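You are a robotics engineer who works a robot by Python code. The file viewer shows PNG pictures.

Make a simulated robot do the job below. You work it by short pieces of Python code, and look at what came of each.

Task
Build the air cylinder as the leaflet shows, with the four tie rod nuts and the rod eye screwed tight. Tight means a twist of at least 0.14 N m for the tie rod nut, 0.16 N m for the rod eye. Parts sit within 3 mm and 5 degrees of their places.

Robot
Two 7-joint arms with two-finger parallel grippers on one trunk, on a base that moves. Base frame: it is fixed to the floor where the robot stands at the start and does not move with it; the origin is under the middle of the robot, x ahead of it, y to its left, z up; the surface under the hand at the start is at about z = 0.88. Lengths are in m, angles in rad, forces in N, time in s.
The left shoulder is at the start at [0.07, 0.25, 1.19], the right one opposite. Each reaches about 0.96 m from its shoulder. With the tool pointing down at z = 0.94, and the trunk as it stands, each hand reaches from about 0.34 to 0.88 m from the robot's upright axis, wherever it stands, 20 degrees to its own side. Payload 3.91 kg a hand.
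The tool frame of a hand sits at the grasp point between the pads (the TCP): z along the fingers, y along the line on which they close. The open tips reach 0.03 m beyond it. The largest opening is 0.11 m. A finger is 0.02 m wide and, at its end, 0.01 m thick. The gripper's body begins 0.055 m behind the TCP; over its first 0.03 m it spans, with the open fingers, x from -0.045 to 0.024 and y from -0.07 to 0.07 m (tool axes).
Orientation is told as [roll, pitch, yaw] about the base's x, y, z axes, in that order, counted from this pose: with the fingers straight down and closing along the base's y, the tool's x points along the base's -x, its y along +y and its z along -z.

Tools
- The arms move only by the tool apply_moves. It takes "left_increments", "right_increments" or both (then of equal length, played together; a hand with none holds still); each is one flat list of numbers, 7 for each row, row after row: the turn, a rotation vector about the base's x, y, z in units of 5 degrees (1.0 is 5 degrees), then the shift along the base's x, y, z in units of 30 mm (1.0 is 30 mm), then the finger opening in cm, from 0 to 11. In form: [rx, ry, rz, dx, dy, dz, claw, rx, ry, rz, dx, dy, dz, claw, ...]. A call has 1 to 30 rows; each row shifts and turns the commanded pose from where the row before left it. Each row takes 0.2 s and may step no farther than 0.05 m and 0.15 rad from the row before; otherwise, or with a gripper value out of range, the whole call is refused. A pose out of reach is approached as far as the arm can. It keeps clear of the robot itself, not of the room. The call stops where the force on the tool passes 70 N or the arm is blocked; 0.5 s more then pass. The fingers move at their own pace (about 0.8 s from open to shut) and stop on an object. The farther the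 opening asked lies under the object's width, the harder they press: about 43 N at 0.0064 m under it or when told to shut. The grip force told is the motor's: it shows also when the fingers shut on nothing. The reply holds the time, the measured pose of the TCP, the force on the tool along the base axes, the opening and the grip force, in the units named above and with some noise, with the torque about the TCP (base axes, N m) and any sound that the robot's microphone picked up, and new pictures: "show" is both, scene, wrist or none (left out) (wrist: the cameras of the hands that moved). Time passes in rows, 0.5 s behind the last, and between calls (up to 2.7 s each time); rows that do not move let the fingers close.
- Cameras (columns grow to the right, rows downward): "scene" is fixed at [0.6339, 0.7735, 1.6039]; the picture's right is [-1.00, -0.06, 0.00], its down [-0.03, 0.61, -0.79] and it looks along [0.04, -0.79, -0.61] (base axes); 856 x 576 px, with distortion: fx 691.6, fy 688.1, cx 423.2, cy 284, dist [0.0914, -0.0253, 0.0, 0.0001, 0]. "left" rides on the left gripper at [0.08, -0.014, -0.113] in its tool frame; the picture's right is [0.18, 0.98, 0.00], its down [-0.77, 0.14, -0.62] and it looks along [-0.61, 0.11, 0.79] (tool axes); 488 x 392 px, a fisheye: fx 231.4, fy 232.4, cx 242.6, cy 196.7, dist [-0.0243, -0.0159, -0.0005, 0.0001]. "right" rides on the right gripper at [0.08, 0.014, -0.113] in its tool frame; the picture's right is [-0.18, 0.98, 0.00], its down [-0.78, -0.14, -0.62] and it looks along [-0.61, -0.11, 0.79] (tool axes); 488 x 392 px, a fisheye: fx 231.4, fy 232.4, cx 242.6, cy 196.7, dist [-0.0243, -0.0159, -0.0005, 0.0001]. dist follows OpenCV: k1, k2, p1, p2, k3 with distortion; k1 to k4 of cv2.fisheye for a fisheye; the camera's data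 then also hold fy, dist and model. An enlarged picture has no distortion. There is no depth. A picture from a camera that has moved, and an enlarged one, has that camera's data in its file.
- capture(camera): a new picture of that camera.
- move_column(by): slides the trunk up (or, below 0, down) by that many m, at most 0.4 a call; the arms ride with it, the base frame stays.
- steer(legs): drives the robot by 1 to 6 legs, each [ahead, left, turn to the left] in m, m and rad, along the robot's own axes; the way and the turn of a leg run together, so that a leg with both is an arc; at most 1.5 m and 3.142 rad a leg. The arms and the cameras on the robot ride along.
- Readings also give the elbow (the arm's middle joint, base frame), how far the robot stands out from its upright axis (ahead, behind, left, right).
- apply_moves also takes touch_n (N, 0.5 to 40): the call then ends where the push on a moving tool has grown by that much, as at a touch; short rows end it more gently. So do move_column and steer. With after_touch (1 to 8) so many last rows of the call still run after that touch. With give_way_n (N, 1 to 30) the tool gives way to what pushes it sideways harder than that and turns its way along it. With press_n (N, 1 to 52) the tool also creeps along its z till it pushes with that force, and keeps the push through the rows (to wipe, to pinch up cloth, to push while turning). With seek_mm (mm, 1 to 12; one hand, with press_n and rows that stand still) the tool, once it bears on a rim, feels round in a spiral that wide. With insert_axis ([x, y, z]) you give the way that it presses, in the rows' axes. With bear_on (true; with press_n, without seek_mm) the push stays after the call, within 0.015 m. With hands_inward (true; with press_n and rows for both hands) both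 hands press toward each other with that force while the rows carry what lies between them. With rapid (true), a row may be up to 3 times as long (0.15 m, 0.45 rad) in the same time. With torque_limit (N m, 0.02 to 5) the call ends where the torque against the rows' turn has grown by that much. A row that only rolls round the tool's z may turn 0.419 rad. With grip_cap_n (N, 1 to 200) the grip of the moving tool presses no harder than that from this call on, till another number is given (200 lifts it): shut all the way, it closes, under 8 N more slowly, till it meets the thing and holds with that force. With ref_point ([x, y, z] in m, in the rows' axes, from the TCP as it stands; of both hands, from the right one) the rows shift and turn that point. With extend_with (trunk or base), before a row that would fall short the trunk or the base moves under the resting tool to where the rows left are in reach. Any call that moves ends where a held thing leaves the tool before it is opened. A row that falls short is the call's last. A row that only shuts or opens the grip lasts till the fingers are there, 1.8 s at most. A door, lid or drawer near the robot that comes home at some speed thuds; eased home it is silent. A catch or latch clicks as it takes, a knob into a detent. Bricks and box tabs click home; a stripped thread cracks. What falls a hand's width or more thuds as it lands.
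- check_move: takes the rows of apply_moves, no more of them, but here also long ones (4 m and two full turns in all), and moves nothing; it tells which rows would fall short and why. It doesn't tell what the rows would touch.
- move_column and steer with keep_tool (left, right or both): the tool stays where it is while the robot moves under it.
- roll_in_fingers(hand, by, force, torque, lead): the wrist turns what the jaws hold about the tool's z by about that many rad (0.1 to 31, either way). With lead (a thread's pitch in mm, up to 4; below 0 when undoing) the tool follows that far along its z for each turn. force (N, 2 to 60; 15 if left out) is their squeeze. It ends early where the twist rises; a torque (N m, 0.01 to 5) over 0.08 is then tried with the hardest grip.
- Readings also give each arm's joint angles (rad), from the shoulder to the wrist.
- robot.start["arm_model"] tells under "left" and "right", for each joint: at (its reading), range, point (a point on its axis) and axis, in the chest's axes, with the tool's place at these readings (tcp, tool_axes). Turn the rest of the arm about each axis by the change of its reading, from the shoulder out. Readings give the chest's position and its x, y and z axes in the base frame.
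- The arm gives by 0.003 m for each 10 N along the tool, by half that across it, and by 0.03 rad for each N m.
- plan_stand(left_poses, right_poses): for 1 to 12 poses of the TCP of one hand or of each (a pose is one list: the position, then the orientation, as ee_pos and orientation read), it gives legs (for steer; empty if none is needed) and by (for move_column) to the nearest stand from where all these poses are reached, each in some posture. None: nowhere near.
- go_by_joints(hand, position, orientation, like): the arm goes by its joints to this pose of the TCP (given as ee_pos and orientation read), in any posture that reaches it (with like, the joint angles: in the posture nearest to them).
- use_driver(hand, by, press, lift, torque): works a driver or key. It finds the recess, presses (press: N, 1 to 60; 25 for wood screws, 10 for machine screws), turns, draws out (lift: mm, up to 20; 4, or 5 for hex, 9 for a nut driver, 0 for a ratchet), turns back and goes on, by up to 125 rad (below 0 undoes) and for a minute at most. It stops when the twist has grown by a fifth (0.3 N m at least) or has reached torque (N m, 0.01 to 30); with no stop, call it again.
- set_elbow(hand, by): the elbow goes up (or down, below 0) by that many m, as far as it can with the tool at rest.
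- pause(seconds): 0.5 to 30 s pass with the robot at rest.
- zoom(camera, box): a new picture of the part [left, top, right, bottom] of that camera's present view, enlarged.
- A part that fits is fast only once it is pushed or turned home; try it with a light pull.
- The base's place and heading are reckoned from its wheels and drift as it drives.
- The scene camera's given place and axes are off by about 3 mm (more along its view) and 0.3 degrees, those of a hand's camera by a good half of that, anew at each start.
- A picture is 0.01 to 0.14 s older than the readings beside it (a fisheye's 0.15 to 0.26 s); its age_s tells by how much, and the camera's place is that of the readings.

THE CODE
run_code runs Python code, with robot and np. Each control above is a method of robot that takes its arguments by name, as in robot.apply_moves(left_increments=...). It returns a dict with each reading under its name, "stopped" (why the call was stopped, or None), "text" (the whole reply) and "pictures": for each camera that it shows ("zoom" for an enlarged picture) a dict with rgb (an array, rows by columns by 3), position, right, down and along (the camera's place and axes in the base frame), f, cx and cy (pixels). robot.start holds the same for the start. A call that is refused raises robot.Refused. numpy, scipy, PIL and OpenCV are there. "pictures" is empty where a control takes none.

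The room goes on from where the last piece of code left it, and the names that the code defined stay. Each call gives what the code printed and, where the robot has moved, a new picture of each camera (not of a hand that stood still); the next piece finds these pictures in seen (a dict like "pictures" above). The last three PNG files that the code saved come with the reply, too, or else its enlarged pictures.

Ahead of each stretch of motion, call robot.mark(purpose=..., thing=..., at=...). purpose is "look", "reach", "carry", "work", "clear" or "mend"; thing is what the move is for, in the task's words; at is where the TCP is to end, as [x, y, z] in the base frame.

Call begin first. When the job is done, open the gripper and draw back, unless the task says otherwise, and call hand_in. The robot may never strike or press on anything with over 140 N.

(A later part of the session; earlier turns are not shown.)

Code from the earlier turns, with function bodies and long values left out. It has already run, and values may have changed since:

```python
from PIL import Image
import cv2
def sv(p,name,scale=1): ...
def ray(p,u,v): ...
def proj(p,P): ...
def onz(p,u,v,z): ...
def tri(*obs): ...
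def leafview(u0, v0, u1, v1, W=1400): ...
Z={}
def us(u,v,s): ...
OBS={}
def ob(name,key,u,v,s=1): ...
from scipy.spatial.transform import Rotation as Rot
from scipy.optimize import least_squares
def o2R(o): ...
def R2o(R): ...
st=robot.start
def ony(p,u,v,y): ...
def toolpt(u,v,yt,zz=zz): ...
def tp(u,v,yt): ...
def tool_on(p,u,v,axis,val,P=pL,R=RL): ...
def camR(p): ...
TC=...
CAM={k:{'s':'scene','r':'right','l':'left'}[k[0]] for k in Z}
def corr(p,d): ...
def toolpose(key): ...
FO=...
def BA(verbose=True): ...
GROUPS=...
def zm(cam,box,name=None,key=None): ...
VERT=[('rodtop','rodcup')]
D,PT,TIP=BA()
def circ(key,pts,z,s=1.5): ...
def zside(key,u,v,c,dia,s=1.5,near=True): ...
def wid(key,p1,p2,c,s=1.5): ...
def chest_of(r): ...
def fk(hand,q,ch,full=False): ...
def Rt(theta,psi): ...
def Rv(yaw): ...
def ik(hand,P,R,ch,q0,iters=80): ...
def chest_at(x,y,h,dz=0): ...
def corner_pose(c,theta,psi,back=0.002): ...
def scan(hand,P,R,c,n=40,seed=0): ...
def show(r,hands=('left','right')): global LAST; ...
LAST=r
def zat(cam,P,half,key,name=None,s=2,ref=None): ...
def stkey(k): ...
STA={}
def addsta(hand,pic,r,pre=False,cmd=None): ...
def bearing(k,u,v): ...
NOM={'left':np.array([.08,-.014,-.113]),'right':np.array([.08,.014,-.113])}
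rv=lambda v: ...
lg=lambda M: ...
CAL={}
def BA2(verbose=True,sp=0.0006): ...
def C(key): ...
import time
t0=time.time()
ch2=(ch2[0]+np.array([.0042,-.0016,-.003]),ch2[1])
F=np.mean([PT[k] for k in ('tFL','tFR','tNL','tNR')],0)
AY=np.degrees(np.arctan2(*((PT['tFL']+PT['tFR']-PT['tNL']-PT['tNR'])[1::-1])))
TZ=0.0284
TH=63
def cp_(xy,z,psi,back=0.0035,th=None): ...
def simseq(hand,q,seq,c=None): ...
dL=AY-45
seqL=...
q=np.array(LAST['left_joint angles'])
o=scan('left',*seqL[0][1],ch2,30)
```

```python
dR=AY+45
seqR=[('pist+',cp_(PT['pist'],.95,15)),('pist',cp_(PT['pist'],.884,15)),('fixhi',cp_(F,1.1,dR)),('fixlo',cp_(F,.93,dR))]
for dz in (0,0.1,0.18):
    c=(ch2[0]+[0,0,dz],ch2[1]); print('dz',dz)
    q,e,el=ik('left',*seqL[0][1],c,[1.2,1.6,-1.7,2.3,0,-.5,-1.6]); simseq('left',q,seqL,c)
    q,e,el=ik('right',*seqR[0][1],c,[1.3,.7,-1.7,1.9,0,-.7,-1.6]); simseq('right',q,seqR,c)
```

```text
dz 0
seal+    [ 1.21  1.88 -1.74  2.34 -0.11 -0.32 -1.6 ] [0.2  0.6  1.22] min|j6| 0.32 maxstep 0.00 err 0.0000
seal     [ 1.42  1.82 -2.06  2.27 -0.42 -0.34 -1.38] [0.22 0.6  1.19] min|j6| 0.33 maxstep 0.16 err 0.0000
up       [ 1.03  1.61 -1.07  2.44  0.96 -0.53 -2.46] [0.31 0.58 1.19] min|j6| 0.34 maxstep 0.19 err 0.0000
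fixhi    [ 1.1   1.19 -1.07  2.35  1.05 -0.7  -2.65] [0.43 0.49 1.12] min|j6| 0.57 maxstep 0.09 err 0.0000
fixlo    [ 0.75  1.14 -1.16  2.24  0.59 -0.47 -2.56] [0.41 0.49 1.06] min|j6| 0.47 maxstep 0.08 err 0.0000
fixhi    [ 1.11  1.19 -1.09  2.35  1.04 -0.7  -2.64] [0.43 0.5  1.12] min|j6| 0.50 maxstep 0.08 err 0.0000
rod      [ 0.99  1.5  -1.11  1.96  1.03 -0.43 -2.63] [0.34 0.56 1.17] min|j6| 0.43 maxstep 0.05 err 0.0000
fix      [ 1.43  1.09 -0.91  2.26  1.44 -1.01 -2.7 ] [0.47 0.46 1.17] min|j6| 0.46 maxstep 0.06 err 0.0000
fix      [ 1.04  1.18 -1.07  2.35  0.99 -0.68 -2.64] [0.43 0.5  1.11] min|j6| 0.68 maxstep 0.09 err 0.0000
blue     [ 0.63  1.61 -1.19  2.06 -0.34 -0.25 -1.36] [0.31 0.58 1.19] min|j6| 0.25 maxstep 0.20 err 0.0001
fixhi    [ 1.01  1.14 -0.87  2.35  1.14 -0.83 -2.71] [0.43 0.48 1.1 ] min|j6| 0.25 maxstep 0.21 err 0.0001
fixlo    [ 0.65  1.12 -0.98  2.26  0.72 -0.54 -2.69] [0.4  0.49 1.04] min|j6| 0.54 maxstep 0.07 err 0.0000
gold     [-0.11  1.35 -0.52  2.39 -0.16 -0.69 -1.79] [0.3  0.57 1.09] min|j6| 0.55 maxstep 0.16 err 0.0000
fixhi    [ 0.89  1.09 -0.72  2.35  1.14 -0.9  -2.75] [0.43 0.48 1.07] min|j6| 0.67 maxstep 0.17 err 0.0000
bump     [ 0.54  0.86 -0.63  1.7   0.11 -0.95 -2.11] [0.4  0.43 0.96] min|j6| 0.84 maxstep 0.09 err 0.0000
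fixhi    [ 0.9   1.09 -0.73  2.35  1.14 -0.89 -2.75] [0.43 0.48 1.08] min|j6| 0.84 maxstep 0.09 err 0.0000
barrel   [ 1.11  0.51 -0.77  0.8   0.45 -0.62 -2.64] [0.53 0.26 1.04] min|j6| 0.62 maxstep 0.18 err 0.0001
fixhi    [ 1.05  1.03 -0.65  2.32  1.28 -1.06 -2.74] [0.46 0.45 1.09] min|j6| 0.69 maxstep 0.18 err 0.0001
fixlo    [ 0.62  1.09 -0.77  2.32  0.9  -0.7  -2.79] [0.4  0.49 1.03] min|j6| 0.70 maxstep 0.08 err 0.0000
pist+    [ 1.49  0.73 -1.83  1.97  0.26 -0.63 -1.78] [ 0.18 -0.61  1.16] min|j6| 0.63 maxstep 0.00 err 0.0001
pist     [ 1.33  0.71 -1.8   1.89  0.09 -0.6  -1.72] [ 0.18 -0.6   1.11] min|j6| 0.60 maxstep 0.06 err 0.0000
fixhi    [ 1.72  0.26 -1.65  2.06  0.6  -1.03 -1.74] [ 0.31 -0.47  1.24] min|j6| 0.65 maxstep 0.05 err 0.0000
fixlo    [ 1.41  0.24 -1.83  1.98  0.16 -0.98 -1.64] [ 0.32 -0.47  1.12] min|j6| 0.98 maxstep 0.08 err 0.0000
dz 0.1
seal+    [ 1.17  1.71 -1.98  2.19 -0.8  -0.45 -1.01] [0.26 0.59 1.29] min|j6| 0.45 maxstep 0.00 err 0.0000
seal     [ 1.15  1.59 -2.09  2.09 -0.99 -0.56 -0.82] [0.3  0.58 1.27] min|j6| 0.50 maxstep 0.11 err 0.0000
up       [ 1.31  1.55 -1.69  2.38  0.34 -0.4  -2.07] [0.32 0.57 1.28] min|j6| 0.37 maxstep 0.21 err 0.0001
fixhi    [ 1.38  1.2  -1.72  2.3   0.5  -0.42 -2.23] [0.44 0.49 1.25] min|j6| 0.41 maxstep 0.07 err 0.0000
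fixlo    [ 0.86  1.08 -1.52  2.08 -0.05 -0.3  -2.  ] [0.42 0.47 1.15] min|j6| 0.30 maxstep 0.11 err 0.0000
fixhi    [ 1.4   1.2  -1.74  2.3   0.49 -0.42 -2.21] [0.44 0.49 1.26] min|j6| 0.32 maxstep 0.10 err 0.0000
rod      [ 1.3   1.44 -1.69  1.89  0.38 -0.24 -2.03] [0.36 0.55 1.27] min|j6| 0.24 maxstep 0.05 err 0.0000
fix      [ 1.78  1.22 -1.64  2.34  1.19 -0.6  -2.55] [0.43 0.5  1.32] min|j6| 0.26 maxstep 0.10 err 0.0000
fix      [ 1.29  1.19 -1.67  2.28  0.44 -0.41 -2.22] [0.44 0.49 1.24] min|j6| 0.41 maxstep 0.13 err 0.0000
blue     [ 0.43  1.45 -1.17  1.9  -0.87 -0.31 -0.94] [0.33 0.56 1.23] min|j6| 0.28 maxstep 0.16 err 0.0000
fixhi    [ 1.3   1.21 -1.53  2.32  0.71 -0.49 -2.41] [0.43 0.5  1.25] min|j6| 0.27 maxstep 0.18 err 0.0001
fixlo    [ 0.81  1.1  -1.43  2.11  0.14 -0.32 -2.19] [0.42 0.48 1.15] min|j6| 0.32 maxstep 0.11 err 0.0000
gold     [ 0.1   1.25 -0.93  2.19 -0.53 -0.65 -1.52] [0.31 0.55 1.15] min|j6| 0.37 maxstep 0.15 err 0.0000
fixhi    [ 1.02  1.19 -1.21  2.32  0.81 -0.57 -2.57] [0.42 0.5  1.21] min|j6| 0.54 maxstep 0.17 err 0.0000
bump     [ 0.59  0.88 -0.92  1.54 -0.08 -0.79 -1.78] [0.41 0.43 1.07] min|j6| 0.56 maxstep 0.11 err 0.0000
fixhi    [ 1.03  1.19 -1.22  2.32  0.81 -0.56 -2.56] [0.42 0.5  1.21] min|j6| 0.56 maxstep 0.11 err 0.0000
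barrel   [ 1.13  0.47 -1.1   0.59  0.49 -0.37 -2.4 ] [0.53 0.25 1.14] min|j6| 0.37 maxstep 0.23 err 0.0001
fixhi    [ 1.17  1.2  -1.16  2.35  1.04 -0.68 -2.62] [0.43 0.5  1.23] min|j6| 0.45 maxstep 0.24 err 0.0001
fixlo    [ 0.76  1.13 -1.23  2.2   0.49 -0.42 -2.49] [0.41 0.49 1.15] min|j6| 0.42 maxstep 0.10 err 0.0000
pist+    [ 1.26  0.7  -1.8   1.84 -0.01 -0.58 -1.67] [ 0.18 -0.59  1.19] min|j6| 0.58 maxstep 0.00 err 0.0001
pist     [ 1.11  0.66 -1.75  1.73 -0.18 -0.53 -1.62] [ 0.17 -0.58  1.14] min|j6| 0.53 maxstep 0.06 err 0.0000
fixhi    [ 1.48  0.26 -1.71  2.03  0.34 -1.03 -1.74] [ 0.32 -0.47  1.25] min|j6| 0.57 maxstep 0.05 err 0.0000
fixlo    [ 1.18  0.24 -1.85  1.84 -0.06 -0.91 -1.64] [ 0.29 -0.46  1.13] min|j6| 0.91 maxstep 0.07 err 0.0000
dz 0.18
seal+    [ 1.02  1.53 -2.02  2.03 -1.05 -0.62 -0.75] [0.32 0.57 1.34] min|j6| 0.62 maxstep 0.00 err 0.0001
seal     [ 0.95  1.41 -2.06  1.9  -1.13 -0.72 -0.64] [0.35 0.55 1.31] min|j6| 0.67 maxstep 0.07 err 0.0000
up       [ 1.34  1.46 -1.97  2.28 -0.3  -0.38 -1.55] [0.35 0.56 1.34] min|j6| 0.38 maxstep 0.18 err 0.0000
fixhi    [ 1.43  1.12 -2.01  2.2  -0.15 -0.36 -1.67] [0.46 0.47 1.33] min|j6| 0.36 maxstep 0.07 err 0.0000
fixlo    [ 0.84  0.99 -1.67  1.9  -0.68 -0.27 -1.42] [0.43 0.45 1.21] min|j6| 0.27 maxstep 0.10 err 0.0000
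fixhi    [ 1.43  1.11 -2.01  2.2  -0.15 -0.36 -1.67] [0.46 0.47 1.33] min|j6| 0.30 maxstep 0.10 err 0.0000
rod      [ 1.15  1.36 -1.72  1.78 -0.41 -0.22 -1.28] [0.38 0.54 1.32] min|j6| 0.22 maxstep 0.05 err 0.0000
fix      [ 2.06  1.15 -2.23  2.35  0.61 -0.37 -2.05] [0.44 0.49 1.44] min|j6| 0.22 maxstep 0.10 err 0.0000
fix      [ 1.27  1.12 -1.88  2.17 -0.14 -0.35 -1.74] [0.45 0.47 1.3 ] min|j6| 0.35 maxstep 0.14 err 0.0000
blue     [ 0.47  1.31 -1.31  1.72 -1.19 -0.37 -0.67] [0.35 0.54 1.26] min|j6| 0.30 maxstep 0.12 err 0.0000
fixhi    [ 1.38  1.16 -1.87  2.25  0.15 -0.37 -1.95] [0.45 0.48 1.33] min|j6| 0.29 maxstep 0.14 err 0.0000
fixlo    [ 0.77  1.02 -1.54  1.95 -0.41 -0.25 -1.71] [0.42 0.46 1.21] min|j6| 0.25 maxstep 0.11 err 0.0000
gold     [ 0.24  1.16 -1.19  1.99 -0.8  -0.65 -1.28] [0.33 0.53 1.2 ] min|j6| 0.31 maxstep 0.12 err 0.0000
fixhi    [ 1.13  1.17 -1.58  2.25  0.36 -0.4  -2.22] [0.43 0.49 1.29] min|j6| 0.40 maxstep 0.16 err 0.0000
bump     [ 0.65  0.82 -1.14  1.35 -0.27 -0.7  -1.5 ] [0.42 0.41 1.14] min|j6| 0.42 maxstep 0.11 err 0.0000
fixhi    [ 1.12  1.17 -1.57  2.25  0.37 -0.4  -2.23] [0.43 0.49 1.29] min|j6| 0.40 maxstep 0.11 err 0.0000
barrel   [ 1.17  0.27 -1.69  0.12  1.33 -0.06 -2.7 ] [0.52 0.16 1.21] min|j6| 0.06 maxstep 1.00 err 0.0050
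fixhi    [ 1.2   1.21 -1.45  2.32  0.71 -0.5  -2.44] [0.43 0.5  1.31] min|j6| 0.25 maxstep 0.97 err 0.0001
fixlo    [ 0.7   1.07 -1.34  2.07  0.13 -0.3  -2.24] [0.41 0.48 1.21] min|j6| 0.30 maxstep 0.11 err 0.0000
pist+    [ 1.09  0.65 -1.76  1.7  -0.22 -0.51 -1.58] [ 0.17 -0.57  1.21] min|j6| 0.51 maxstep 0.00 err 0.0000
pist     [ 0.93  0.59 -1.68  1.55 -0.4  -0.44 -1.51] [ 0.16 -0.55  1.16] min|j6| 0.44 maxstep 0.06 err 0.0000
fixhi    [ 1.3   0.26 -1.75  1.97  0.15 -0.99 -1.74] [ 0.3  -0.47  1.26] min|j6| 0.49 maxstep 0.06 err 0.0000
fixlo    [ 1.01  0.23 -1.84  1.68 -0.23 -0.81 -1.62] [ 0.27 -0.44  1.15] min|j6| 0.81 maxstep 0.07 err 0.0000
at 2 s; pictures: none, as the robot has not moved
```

```python
def hand_pts(w):
    pts=[]
    def box(x0,x1,y0,y1,z0,z1,n=0.004):
        g=[np.linspace(a,b,max(2,int(abs(b-a)/n)+1)) for a,b in ((x0,x1),(y0,y1),(z0,z1))]
        P=np.stack(np.meshgrid(*g,indexing='ij'),-1); m=np.zeros(P.shape[:3],bool)
        m[[0,-1]]=True;m[:,[0,-1]]=True;m[:,:,[0,-1]]=True; return P[m]
    d={}
    d['tips']=np.r_[box(-.0105,.0105,w/2,w/2+.0095,0,TZ,.002),box(-.0105,.0105,-w/2-.0095,-w/2,0,TZ,.002)]
    d['fing']=np.r_[box(-.011,.011,w/2,w/2+.0145,-.047,0,.003),box(-.011,.011,-w/2-.0145,-w/2,-.047,0,.003),box(-.0135,.0135,w/2,w/2+.016,-.058,-.047),box(-.0135,.0135,-w/2-.016,-w/2,-.058,-.047)]
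    d['rail']=box(-.024,.024,-.052,.052,-.11,-.055)
    d['box']=box(-.046,-.024,-.018,.018,-.1,-.062)
    d['cam']=box(.055,.1,-.035,.035,-.15,-.105,.006)
    a=np.linspace(0,2*np.pi,24); d['wrist']=np.array([[.047*np.cos(t),.047*np.sin(t),z] for t in a for z in np.arange(-.23,-.11,.01)])
    return d
ZT=0.883
OBST={}  # name:(x,y,r,ztop)
def setobs():
    for k in ('tFL','tFR','tNL','tNR'): OBST[k]=(*PT[k][:2],.0038,PT[k][2])
    OBST.update(rod=(*PT['rodcup'][:2],.007,1.06),cup=(*PT['rodcup'][:2],.021,.9015),blue=(*PT['blue'][:2],.0205,.9055),sealped=(*PT['sealpeg'][:2],.0267,.9035),gold=(*PT['gold'][:2],.0205,.8925),
      green=(*PT['green'][:2],.017,.896),bump=(*PT['bump'][:2],.013,.894),bush=(*PT['bush'][:2],.025,.922),head=(.7285,-.188,.06,.909),barrel=(1.049,.081,.025,.972),pist=(*PT['pist'][:2],.0205,.8975),
      eye=(.511,-.383,.014,.932),bluecap=(*PT['bluecap'][:2],.008,.898),red=(*PT['red'][:2],.008,.898),drv=(.668,-.327,.02,.905),drv1=(.688,-.278,.008,.995),drv2=(.668,-.327,.008,.995),drv3=(.648,-.376,.008,.995),
      rt1=(.612,.39,.015,.912),rt2=(.67,.365,.015,.912),rt3=(.73,.345,.015,.912),cap=(F[0],F[1],.045,.9135))
    for k in ('n1','n2','n3','n4'): OBST[k]=(*PT[k][:2],.008,.9005)
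    for k in ('pegW','pegN','pegF'): OBST[k]=(*PT[k][:2],.0065,.9016)
    for k in ('w1','w3','w4'): OBST[k]=(*PT[k][:2],.0105,.896)
setobs()
def clear(P,R,w,skip=(),top=3):
    out=[]
    for part,pts in hand_pts(w).items():
        W=P+pts@R.T; out.append((W[:,2].min()-ZT,part,'table'))
        for n,(x,y,r,zt) in OBST.items():
            if n in skip: continue
            dr=np.hypot(W[:,0]-x,W[:,1]-y)-r; dz=W[:,2]-zt
            d=np.where((dr>0)&(dz>0),np.hypot(dr,dz),np.maximum(dr,dz)); out.append((d.min(),part,n))
    out.sort(); return [(round(1000*float(a),1),b,c) for a,b,c in out[:top]]
def hvec(psi): return np.array([np.cos(np.radians(psi)),np.sin(np.radians(psi)),0])
P1,R1=cp_(PT['sealpeg'],.935,-30); P1=P1-0.012*hvec(-30)
q1,e,el=ik('left',P1,R1,ch2,[1.3,1.88,-1.8,2.34,0,-.32,-1.7]); print(q1,e,el,P1)
q0=np.array(LAST['left_joint angles'])
for s in np.linspace(0,1,11):
    P,R,pts,_=fk('left',q0+(q1-q0)*s,ch2,True); print(round(s,1),P,R[:,2],pts[3],clear(P,R,.11,top=1))
print('seal grasp',clear(*cp_(PT['sealpeg'],.8955,-30),.066,skip=('sealped',),top=5))
print('seal place',clear(*cp_(F,.9145,dL),.058,skip=('rod',),top=8))
```

```text
[ 1.3753  1.906  -1.9256  2.3352 -0.1284 -0.3014 -1.6441] 1.0015201067787359e-05 [0.1874 0.6068 1.2021] [0.5674 0.2826 0.9564]
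0.0 [ 0.5768 -0.0098  1.2594] [ 0.0019 -0.0015 -1.    ] [0.5294 0.3193 1.2852] [(180.4, 'tips', 'tFR')]
0.1 [ 0.5749 -0.0048  1.214 ] [-0.1317 -0.179  -0.975 ] [0.5189 0.3635 1.2614] [(134.8, 'tips', 'tNL')]
0.2 [0.5689 0.001  1.1767] [-0.2412 -0.3639 -0.8997] [0.5015 0.406  1.2395] [(89.4, 'tips', 'tNL')]
0.3 [0.5632 0.0086 1.1476] [-0.3006 -0.5479 -0.7806] [0.4775 0.4462 1.2202] [(54.8, 'tips', 'tNL')]
0.4 [0.5615 0.0197 1.125 ] [-0.2886 -0.717  -0.6344] [0.4476 0.4832 1.2043] [(35.9, 'tips', 'tNL')]
0.5 [0.5659 0.0368 1.1057] [-0.1947 -0.8522 -0.4856] [0.4124 0.5166 1.1924] [(35.3, 'tips', 'tNL')]
0.6 [0.5757 0.063  1.0858] [-0.0246 -0.9319 -0.3619] [0.3727 0.5455 1.1848] [(42.7, 'tips', 'tNL')]
0.7 [0.5873 0.1007 1.0617] [ 0.1988 -0.9366 -0.2884] [0.3293 0.5694 1.182 ] [(60.3, 'tips', 'tNL')]
0.8 [0.5946 0.1511 1.0314] [ 0.437  -0.8545 -0.2808] [0.2833 0.5879 1.184 ] [(92.7, 'tips', 'tNL')]
0.9 [0.5904 0.213  0.9954] [ 0.6432 -0.6857 -0.3407] [0.2357 0.6005 1.1908] [(72.8, 'box', 'sealped')]
1.0 [0.5674 0.2826 0.9565] [ 0.7716 -0.4455 -0.454 ] [0.1874 0.6068 1.2021] [(42.2, 'tips', 'sealped')]
seal grasp [(11.7, 'tips', 'table'), (21.1, 'box', 'table'), (24.1, 'fing', 'table'), (37.5, 'rail', 'table'), (46.9, 'wrist', 'table')]
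seal place [(0.2, 'tips', 'cap'), (2.6, 'tips', 'tFL'), (2.6, 'tips', 'tNR'), (7.0, 'rail', 'tNL'), (8.6, 'fing', 'tFL'), (8.7, 'fing', 'tNR'), (12.6, 'fing', 'cap'), (25.1, 'fing', 'tNL')]
at 2 s; pictures: none, as the robot has not moved
```

```python
CMD={'left':None,'right':None}; CLAW={'left':11.,'right':11.}
P1,R1=cp_(PT['sealpeg'],.985,-30); P1=P1-0.01*hvec(-30)
q1,e,el=ik('left',P1,R1,ch2,[1.55,1.9,-1.9,2.34,0,-.32,-1.7]); print(q1,e,el,P1)
print(min(clear(*fk('left',q0+(q1-q0)*s,ch2),.11,top=1) for s in np.linspace(0,1,21)))
robot.mark(purpose='reach',thing='black barrel seal',at=[float(x) for x in cp_(PT['sealpeg'],.8955,-30)[0]])
r=robot.go_by_joints(hand='left',position=[float(x) for x in P1],orientation=[float(x) for x in R2o(R1)],like=[float(x) for x in q1])
CMD['left']=(P1,R1); show(r,['left']); print(R2o(R1), r['chest position'])
```

```text
[ 1.2523  1.9557 -1.6726  2.3845  0.2369 -0.2965 -1.901 ] 4.510680727855008e-05 [0.1735 0.606  1.2261] [0.5692 0.2816 1.0064]
[(57.8, 'tips', 'tNL')]
t 5.9 stopped: None
left [0.5691 0.2809 1.0068] [0.002 1.102 2.618] F [0.0, 0.2, 0.3] T [-0.03, 0.02, -0.03] w 0.1101 g 0.1 
   q [1.199, 1.944, -1.642, 2.382, 0.138, -0.295, -1.798] el [0.1758, 0.6068, 1.2384]
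[0.     1.0996 2.618 ] [0.0033, 0.001, 1.1913]
at 6 s; pictures: scene, left
```

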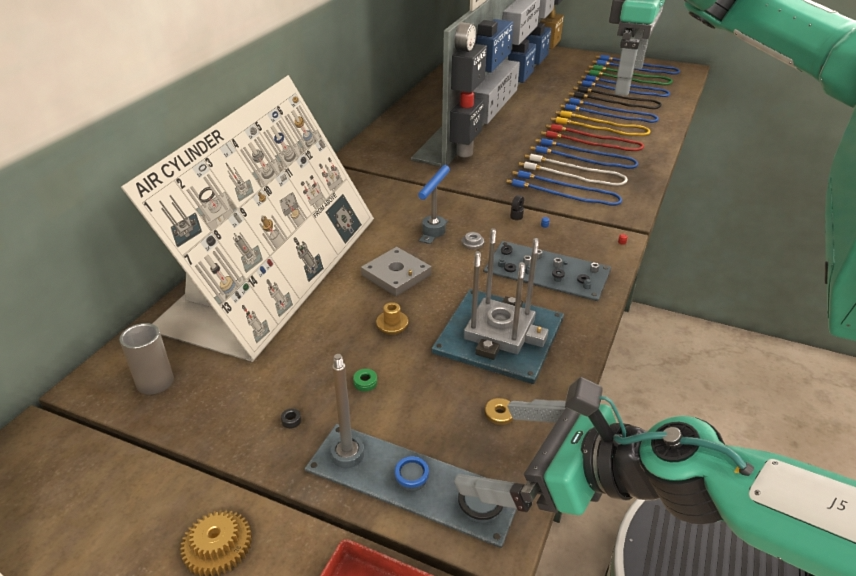

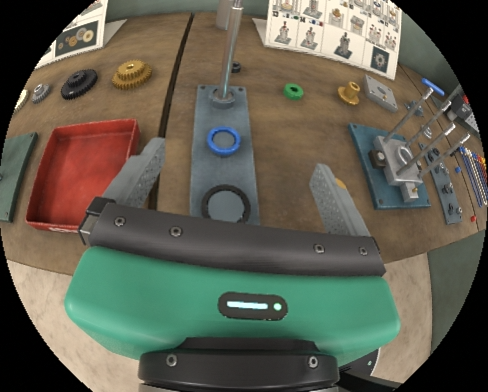

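```python
def overlay(key,circles=(),points=(),s=2,name=None):
    p=C(key); im=cv2.resize(p['rgb'],None,fx=s,fy=s,interpolation=cv2.INTER_CUBIC)
    for c,r_,*n in circles:
        a=np.linspace(0,2*np.pi,48,endpoint=False)
        B=np.eye(3) if not n else n[0]
        q=proj(p,np.array(c)+r_*(np.outer(np.cos(a),B[:,0])+np.outer(np.sin(a),B[:,1])))
        for u,v in q:
            if abs(u)<1e4 and abs(v)<1e4: cv2.circle(im,(int(round(((u+.5)*s-.5)*16)),int(round(((v+.5)*s-.5)*16))),18,(0,255,0),-1,cv2.LINE_AA,4)
    for P in points:
        u,v=proj(p,P)[0]
        if abs(u)<1e4 and abs(v)<1e4: cv2.drawMarker(im,(int(round((u+.5)*s-.5)),int(round((v+.5)*s-.5))),(255,0,255),cv2.MARKER_CROSS,9,1)
    if name: Image.fromarray(im).save(name)
    return im
def padpts(P,R,w): return [P+R@np.array([sx*CAL['tip'][1],sy*w/2,CAL['tip'][0]]) for sx in (1,-1) for sy in (1,-1)]
zat('left',PT['sealpeg']+[.03,-.01,0],62,'l6'); addsta('left',Z['l6'],LAST,cmd=CMD['left'])
overlay('l6',points=[PT[k] for k in ('sealpeg','blue','t2NR','t2NL','rodcup','t2FL')],name='a.png')
zat('left',[F[0],F[1],.96],62,'l7')
overlay('l7',points=[PT[k] for k in ('tFL','tFR','tNL','tNR','boss','pFL','pNL','pNR','pFR','pin','hexL')],name='b.png')
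zat('scene',P1+[0,0,0.01],75,'s10')
overlay('s10',points=padpts(P1,R1,.11),name='c.png',s=1.5);
```

```text
at 6 s; pictures: a.png, b.png, c.png
```

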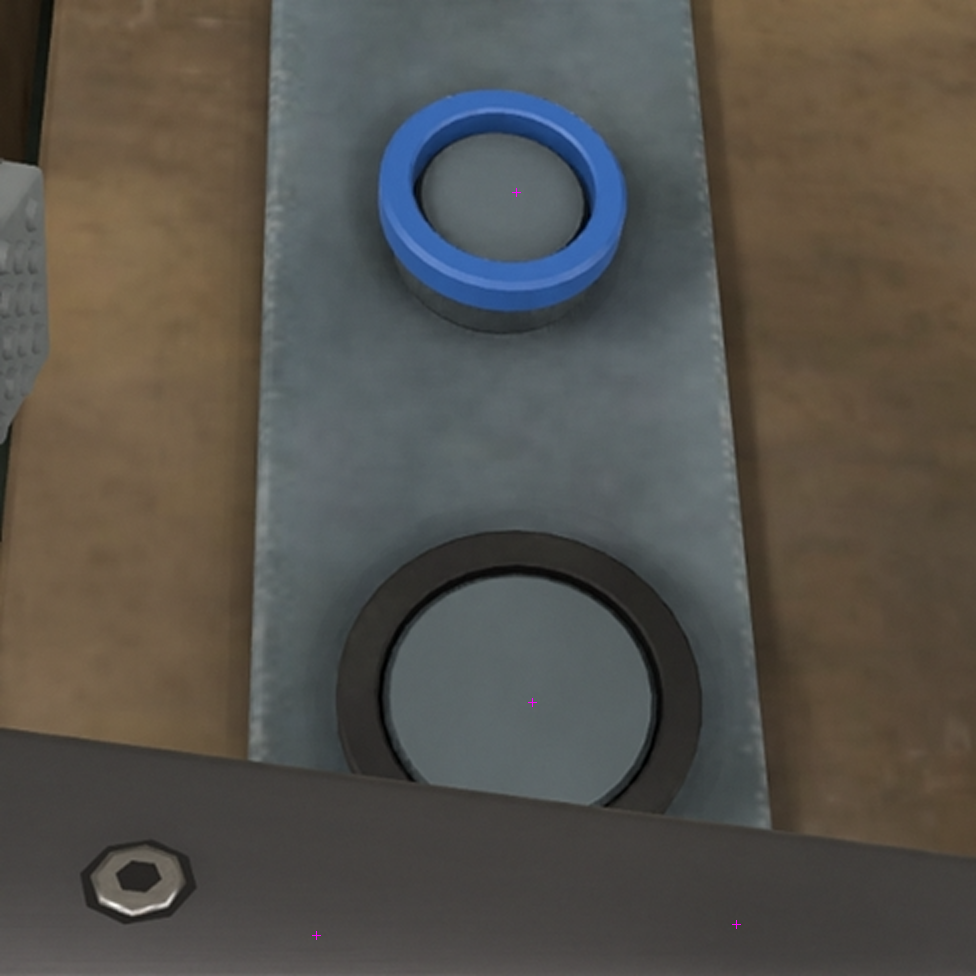

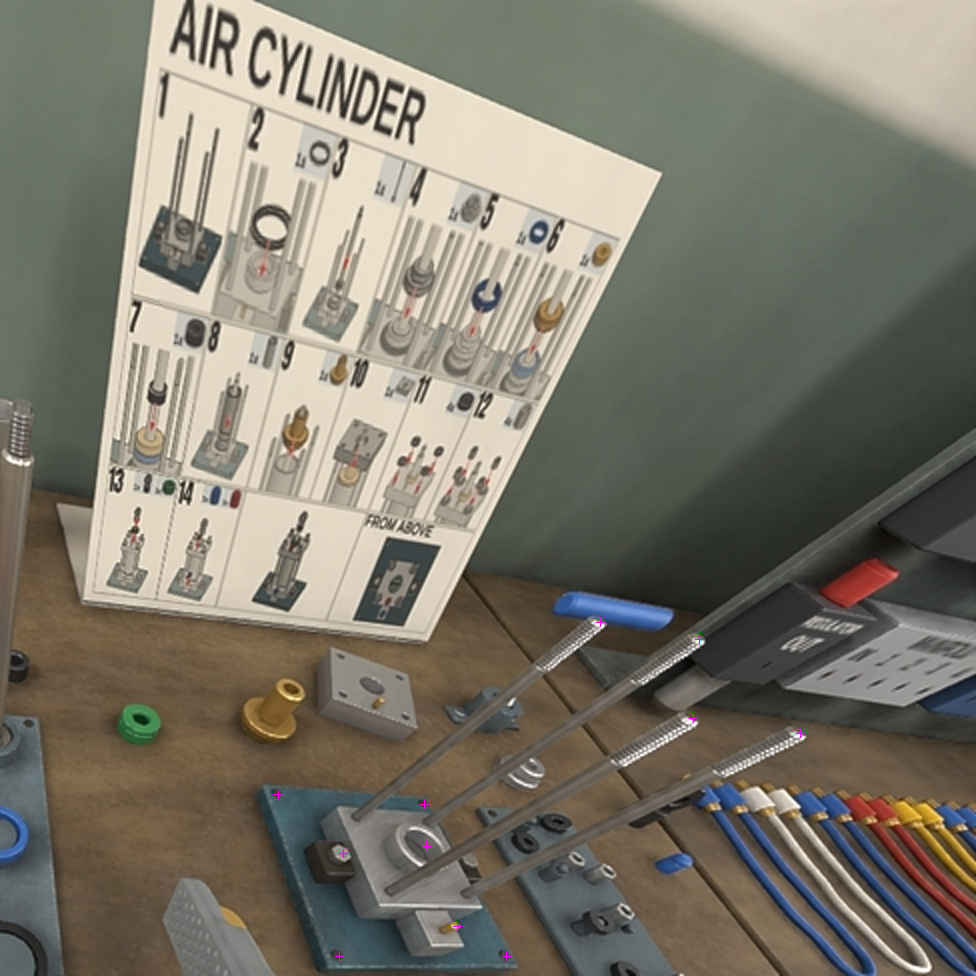

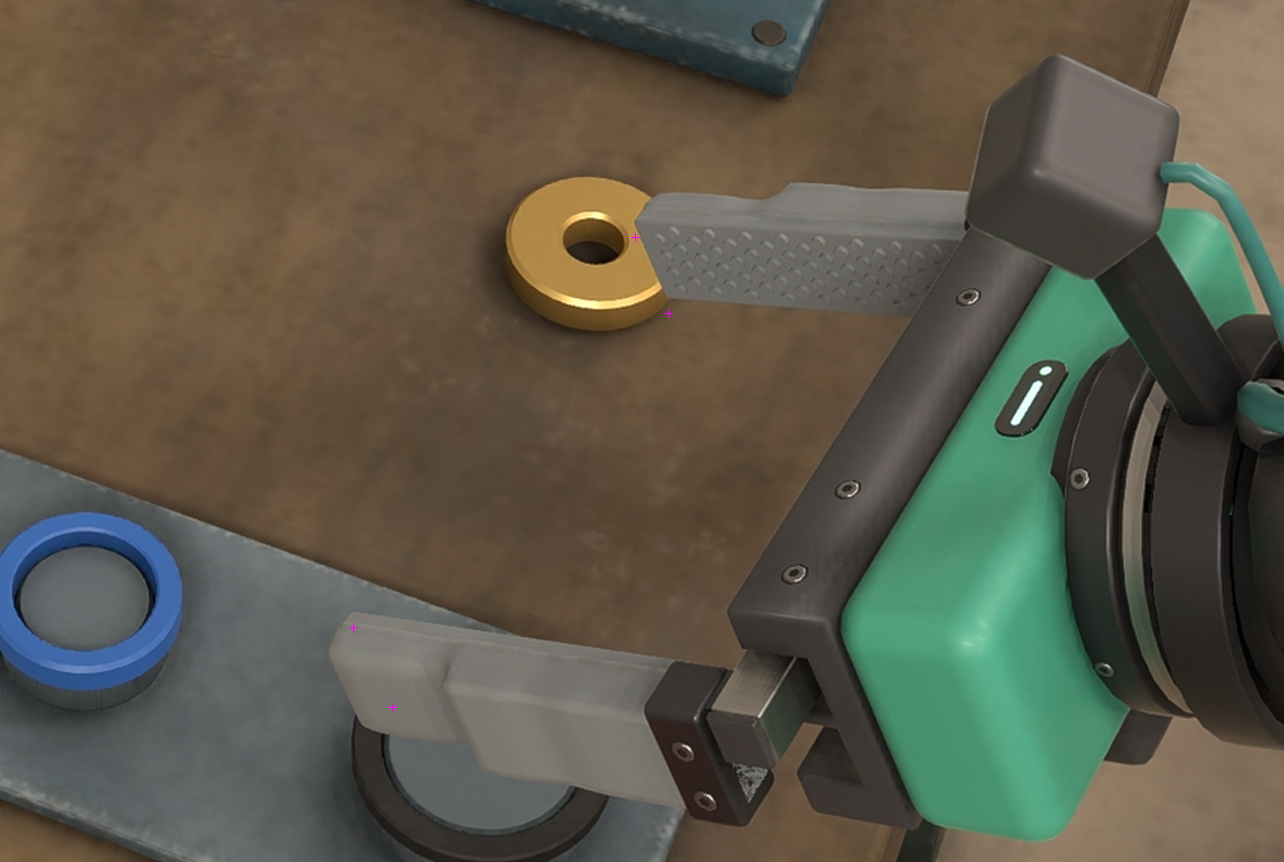

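```python
from scipy.ndimage import map_coordinates,gaussian_filter1d
def fitc(key,c,r,band=0.0025,B=np.eye(3),pol=0,arcs=None,freer=False,n=90,iters=2,minstr=2.0,p=None):
    "fit a circle of radius r in the plane B[:,0:2] through c to the strongest colour edge"
    p=p or C(key); im=p['rgb'].astype(float); c=np.array(c,float); H,W=im.shape[:2]
    a=np.linspace(0,2*np.pi,n,endpoint=False)
    if arcs: a=np.concatenate([np.radians(np.linspace(a0,a1,max(4,int(abs(a1-a0)/360*n)))) for a0,a1 in arcs])
    U=np.outer(np.cos(a),B[:,0])+np.outer(np.sin(a),B[:,1]); A=np.c_[np.cos(a),np.sin(a)]
    for it in range(iters):
        t=np.arange(-band,band+1e-9,0.00005)
        q=proj(p,(c+(r+t)[None,:,None]*U[:,None,:]).reshape(-1,3))
        ok=((q[:,0]>1)&(q[:,0]<W-2)&(q[:,1]>1)&(q[:,1]<H-2)).reshape(len(a),-1).all(1)
        V=np.stack([map_coordinates(im[...,k],[q[:,1],q[:,0]],order=1,mode='nearest') for k in range(3)],-1).reshape(len(a),len(t),3)
        G=gaussian_filter1d(V,2.5,axis=1,order=1)*4
        g=np.linalg.norm(G,axis=2) if np.isscalar(pol) and pol==0 else (G.mean(2)*pol if np.isscalar(pol) else G@np.array(pol,float))
        # hough over shifts for a robust start
        gn=np.clip(g,0,None); gn=gn/(gn.max(1,keepdims=True)+minstr)*ok[:,None]
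        sh=np.arange(-band,band+1e-9,0.0001); best=(-1,0,0)
        for sx in sh:
            idx=np.round((sx*A[None,:,0]+sh[:,None]*A[None,:,1]+band)/0.00005).astype(int); m=(idx>=0)&(idx<len(t))
            sc=(gn[np.arange(len(a))[None,:],np.clip(idx,0,len(t)-1)]*m).sum(1); j=sc.argmax()
            if sc[j]>best[0]: best=(sc[j],sx,sh[j])
        pred=A@np.array(best[1:]); wv=np.where(np.abs(t[None,:]-pred[:,None])<0.0005,g,-1); j=wv.argmax(1); off=t[j]; good=ok&(wv.max(1)>minstr)
        M=np.c_[A,np.ones(len(a))]
        s=least_squares(lambda x:(M[good]@x-off[good])/1e-4,[best[1],best[2],0],loss='cauchy',x_scale=1e-4)
        x=s.x; c=c+B[:,0]*x[0]+B[:,1]*x[1]; r=r+x[2]; band=min(band,0.001)
    return c,r,float(np.median(np.abs(s.fun))*0.1),int(good.sum())
def obc(name,key,c,r,**k):
    cc,rr,e,n=fitc(key,c,r,**k); u,v=proj(C(key),cc)[0]
    OBS[name]=[o for o in OBS.get(name,[]) if o[0]!=key]+[(key,u,v)]
    print(name,key,'shift',np.round((cc-c)*1e3,2),'dia',round(2000*rr,2),'res',round(e,3),n); return cc,rr
obc('sealpeg','l6',PT['sealpeg'],.0197,band=.0035,pol=-1,arcs=[(-130,70)])
obc('sealpeg','s4',PT['sealpeg'],.0197,pol=-1);obc('sealpeg','l2',PT['sealpeg'],.0197,pol=-1)
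ob('blue','l6',503,183,2)
FO+=[('s10','l6',1,.055)+us(636,221,1.5),('s10','l6',-1,.055)+us(667,298,1.5),('s10','l6',1,-.055)+us(352,613,1.5)]
zm('left',[195,70,315,125],None,'l8'); overlay('l8',points=[PT[k] for k in ('t2FL','rodcup','green','bump')],name='a.png')
zm('left',[350,120,440,210],None,'l9'); overlay('l9',points=[PT[k] for k in ('pFL','pNL','pNR','pFR','pin','hexL','boss')],name='b.png');
```

```text
sealpeg l6 shift [1.65 1.42 0.  ] dia 39.3 res 0.054 50
sealpeg s4 shift [-0.17  0.08  0.  ] dia 39.47 res 0.1 90
sealpeg l2 shift [0.33 0.16 0.  ] dia 39.29 res 0.155 90
at 6 s; pictures: a.png, b.png
```

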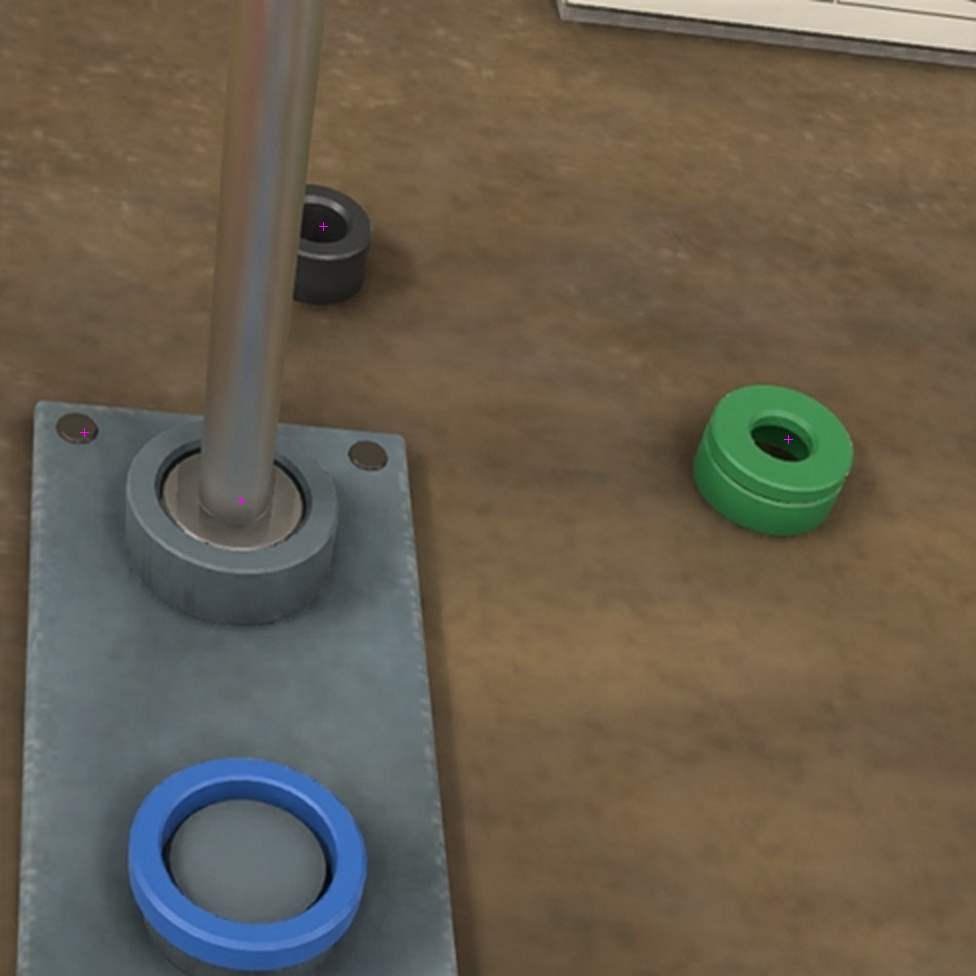

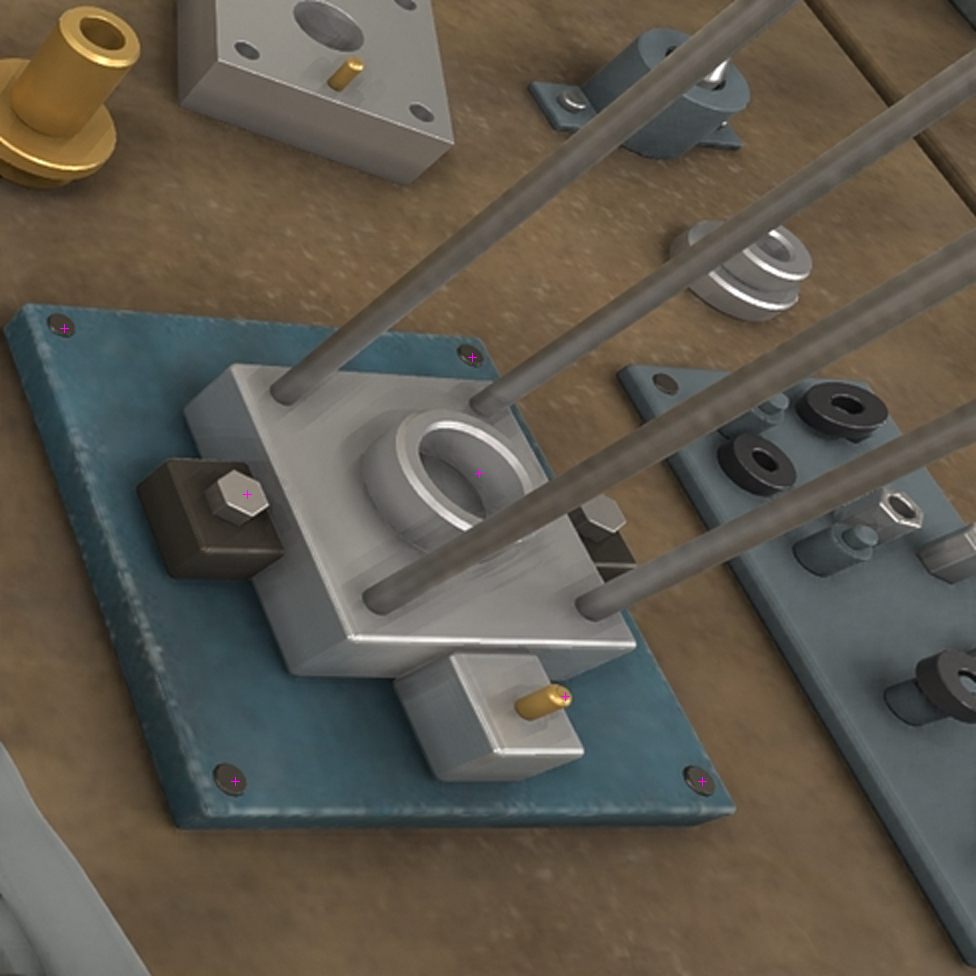

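```python
for n,q in dict(t2FL=(77,427.5),rodcup=(233,493),green=(783,435)).items(): ob(n,'l8',*q,2)
for n,q in dict(pFL=(62,324.5),pFR=(471,354.5),pNL=(231,779),pNR=(700,780),hexL=(242.5,491.5),hexR=(604,516),pin=(562,695),bush=(101,33),hN=(247,49.5),hR=(422,112),trFL=(665,383),w3=(765,459),w4=(848,404),n4=(901,510),pegF=(775,403)).items(): ob(n,'l9',*q,2)
for n,q in dict(tFL=(598,622),tFR=(697,640),tNL=(691,719),tNR=(799,733)).items(): ob(n,'l7',*q,2)
BA2()
for n in PT: print(n,PT[n],end='; ')
```

```text
scene [-2.9475 -1.6005 13.591 ] [-0.0732  0.3367  0.4231] drift [ 0.0009  0.0018 -0.0086] tip [0.0292 0.0095] rms 0.7555985567723446
left T [  79.7867  -13.3066 -113.3928] [-0.2879 -0.2381 -0.0563] D [ 1.5738  0.0139 -0.9413] [-0.2821 -0.0386 -0.2003]
right T [  76.2382   13.3763 -108.8739] [-0.0787  0.2544  0.0255] D [-0.1958  0.5557  4.7604] [-0.0616  0.186   0.0893]
left [0.5437 0.1941 1.2585] tool-read [ 0.01 -0.73  0.12] [-0.8  1.   2.8] cam-read [ 2.6  -2.11 -0.46] 
right [ 0.4576 -0.2039  1.1969] tool-read [-0.03  0.34  0.05] [-0.1  0.4 -0.9] cam-read [-0.8  -1.25 -0.05] 
left [ 0.5776 -0.0103  1.2599] tool-read [-0.14  0.47 -1.04] [ 0.9 -0.8 -1. ] cam-read [-0.57 -0.01  0.62] 
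right [ 0.357  -0.3519  1.1965] tool-read [0.37 0.96 0.76] [ 0.8 -0.8  0.2] cam-read [ 0.14 -0.35 -0.04] 
left [0.5691 0.2809 1.0068] tool-read [ 0.25 -0.6   0.2 ] [-0.2  0.7  0. ] cam-read [-0.19 -0.2  -0.27] ('tool-cmd', array([ 0.17, -1.34,  0.55]), array([-2.2, -0.9, -1.7]))
worst [(('hexR', 'l9'), 1.7), (('pist', 's2'), 0.93), (('red', 'l5'), 0.88), (('pist', 'r_mid'), 0.75), (('pegF', 'r5'), 0.67), (('pin', 'l1'), 0.66)] median 0.18846220796828753
pFL [0.6503 0.0017 0.8935]; pNL [0.5192 0.0532 0.8935]; pNR [ 0.4676 -0.078   0.8935]; pin [ 0.5034 -0.0162  0.9196]; hexL [0.5795 0.0136 0.912 ]; hexR [ 0.5388 -0.0899  0.912 ]; tFL [ 0.5999 -0.0198  1.0497]; tFR [ 0.5767 -0.0791  1.0497]; tNL [0.5409 0.0033 1.0497]; tNR [ 0.5176 -0.0558  1.0497]; trFR [ 0.5388 -0.2825  0.8873]; pegW [ 0.4556 -0.1792  0.9005]; pegF [ 0.5476 -0.2156  0.8999]; pist [ 0.5961 -0.2898  0.8965]; hpin [ 0.7034 -0.1641  0.9083]; hR [ 0.6843 -0.1901  0.8994]; hF [ 0.732  -0.2325  0.8994]; hL [ 0.7741 -0.1848  0.8994]; hN [ 0.7263 -0.1424  0.8994]; bush [ 0.725  -0.0516  0.9209]; drvS [ 0.682  -0.2974  0.886 ]; gold [0.5646 0.1208 0.8912]; trFL [ 0.5687 -0.2065  0.8872]; trNR [ 0.3707 -0.216   0.8872]; trNL [ 0.4003 -0.1402  0.8873]; pegN [ 0.4092 -0.1609  0.9001]; t2NR [0.5543 0.251  0.8873]; t2NL [0.5769 0.3083 0.8873]; sealpeg [0.594  0.2686 0.9007]; blue [0.6771 0.2355 0.9046]; t2FL [0.8004 0.2199 0.8873]; rodtop [0.7601 0.2031 1.0589]; rodcup [0.7601 0.2029 0.9009]; green [0.7528 0.072  0.8946]; bump [0.8432 0.1462 0.8933]; boss [ 0.559  -0.0376  0.9251]; pFR [ 0.5988 -0.1297  0.8935]; red [ 0.3261 -0.3038  0.8964]; bluecap [ 0.4598 -0.3544  0.8958]; n1 [ 0.3913 -0.207   0.899 ]; n2 [ 0.4522 -0.219   0.899 ]; n3 [ 0.4836 -0.2434  0.899 ]; n4 [ 0.5037 -0.224   0.899 ]; w1 [ 0.4132 -0.1787  0.8923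]; w3 [ 0.5334 -0.2056  0.8922]; w4 [ 0.538  -0.2553  0.8947];
at 6 s; pictures: none, as the robot has not moved
```

```python
def plan(start,wps,v=0.04,w=0.12,blend=0.03,ease=(1.5,2.5)):
    "wps: list of (P,R,claw[,vmax]); returns list of (P,R,claw) per row"
    R0_=start[1]; K=[np.r_[start[0],0,0,0,start[2],v]]
    for wp in wps: K.append(np.r_[wp[0],lg(wp[1]@R0_.T),wp[2],wp[3] if len(wp)>3 else v])
    K=np.array(K); pts=[K[0].copy()]; pts[0][7]=K[1][7]
    def seg(a,b,vv,n=30):
        for t in np.linspace(0,1,n)[1:]:
            x=a+(b-a)*t; x[7]=vv; pts.append(x)
    cur=K[0]
    for i in range(1,len(K)):
        if i<len(K)-1:
            l1=np.linalg.norm(K[i,:3]-K[i-1,:3]);l2=np.linalg.norm(K[i+1,:3]-K[i,:3])
            f1=min(.5,blend/max(l1,1e-6));f2=min(.5,blend/max(l2,1e-6))
            a=K[i]+(K[i-1]-K[i])*f1;b=K[i]+(K[i+1]-K[i])*f2; seg(cur,a,K[i,7])
            for t in np.linspace(0,1,15)[1:]:
                x=(1-t)**2*a+2*t*(1-t)*K[i]+t*t*b; x[7]=(1-t)*K[i,7]+t*K[i+1,7]; pts.append(x)
            cur=b
        else: seg(cur,K[i],K[i,7])
    pts=np.array(pts); d=np.diff(pts,axis=0)
    ds=np.maximum(np.linalg.norm(d[:,:3],axis=1)/pts[1:,7],np.linalg.norm(d[:,3:6],axis=1)/w)+1e-9; S=np.r_[0,np.cumsum(ds)]
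    N=max(2,int(np.ceil(S[-1]+(ease[0]+ease[1])/2))); tt=np.linspace(0,N,N*20+1)
    vel=np.minimum(1,np.minimum(tt/max(ease[0],1e-3),(N-tt)/max(ease[1],1e-3))); pos=np.r_[0,np.cumsum((vel[1:]+vel[:-1])/2)]; pos=pos/pos[-1]*S[-1]
    X=np.stack([np.interp(pos[20::20],S,pts[:,j]) for j in range(7)],1)
    return [(x[:3],rv(x[3:6])@R0_,x[6]) for x in X]
def torows(start,poses):
    rows=[];P,R=start[:2]
    for p,r_,c in poses:
        rows+=list(np.degrees(lg(r_@R.T))/5)+list((p-P)/.03)+[float(np.clip(c,0,11))]; P,R=p,r_
    return [float(x) for x in rows]
def meas(hand,r=None):
    r=r or LAST; return np.array(r[hand+'_ee_pos']),o2R(r[hand+'_orientation'])
def run(hand,poses,quiet=False,**kw):
    assert len(poses)<=30,len(poses)
    r=robot.apply_moves(**{hand+'_increments':torows(CMD[hand],poses)},**kw)
    CLAW[hand]=poses[-1][2]
    free=r['stopped'] is None and not any(k in kw for k in ('press_n','give_way_n'))
    CMD[hand]=poses[-1][:2] if free else meas(hand,r)
    show(r,[hand]); P,R=meas(hand,r)
    print('   rows',len(poses),'meas-target mm',np.round((P-poses[-1][0])*1e3,1),'mrad',np.round(lg(R@poses[-1][1].T)*1e3,1))
    return r
def go(hand,wps,v=0.04,blend=0.03,ease=(1.5,2.5),tail=(),dry=False,skip=(),w=0.12,**kw):
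    ps=plan((*CMD[hand],CLAW[hand]),wps,v=v,w=w,blend=blend,ease=ease); ps+=[(ps[-1][0],ps[-1][1],c) for c in tail]
    if dry:
        cl=[(clear(P,R,max(c/100,dry if dry is not True else 0),skip,1)[0],i) for i,(P,R,c) in enumerate(ps)]; print('rows',len(ps),'closest',sorted(cl)[:4])
        print(robot.check_move(**{hand+'_increments':torows(CMD[hand],ps[:30])})['text']); return ps
    return run(hand,ps,**kw)
def grip(hand,c,n=1,**kw): return run(hand,[(*CMD[hand],c)]*n,**kw)
def mark(purpose,thing,at): robot.mark(purpose=purpose,thing=thing,at=[round(float(x),4) for x in at])
F=np.mean([PT[k] for k in ('tFL','tFR','tNL','tNR')],0); ZT=.882; setobs()
Pg,Rg=cp_(PT['sealpeg'],.8955,-30)
r=go('left',[(Pg+[0,0,.025],Rg,6.8),(Pg,Rg,6.8,.012)],v=.025)
zat('left',PT['sealpeg'],60,'l10'); addsta('left',Z['l10'],LAST,cmd=CMD['left'])
overlay('l10',points=padpts(Pg,Rg,.068)+[PT['sealpeg']],name='a.png')
zat('scene',PT['sealpeg'],48,'s11')
overlay('s11',points=padpts(Pg,Rg,.068),name='b.png',s=1.5);
```

```text
t 7.8 stopped: None
left [0.5783 0.276  0.9176] [0.011 1.1   2.625] F [0.2, -0.3, 0.0] T [-0.02, -0.01, -0.01] w 0.0681 g 0.0 
   q [1.587, 1.829, -2.208, 2.257, -0.333, -0.326, -1.496] el [0.211, 0.6031, 1.1772]
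  >> left joints allow a turn about the tool's z of: [1.92, -5.411]
   rows 7 meas-target mm [-0.6 -1.4  0.7] mrad [-4.6  2.1 -2.8]
at 8 s; pictures: scene, left, a.png, b.png
```

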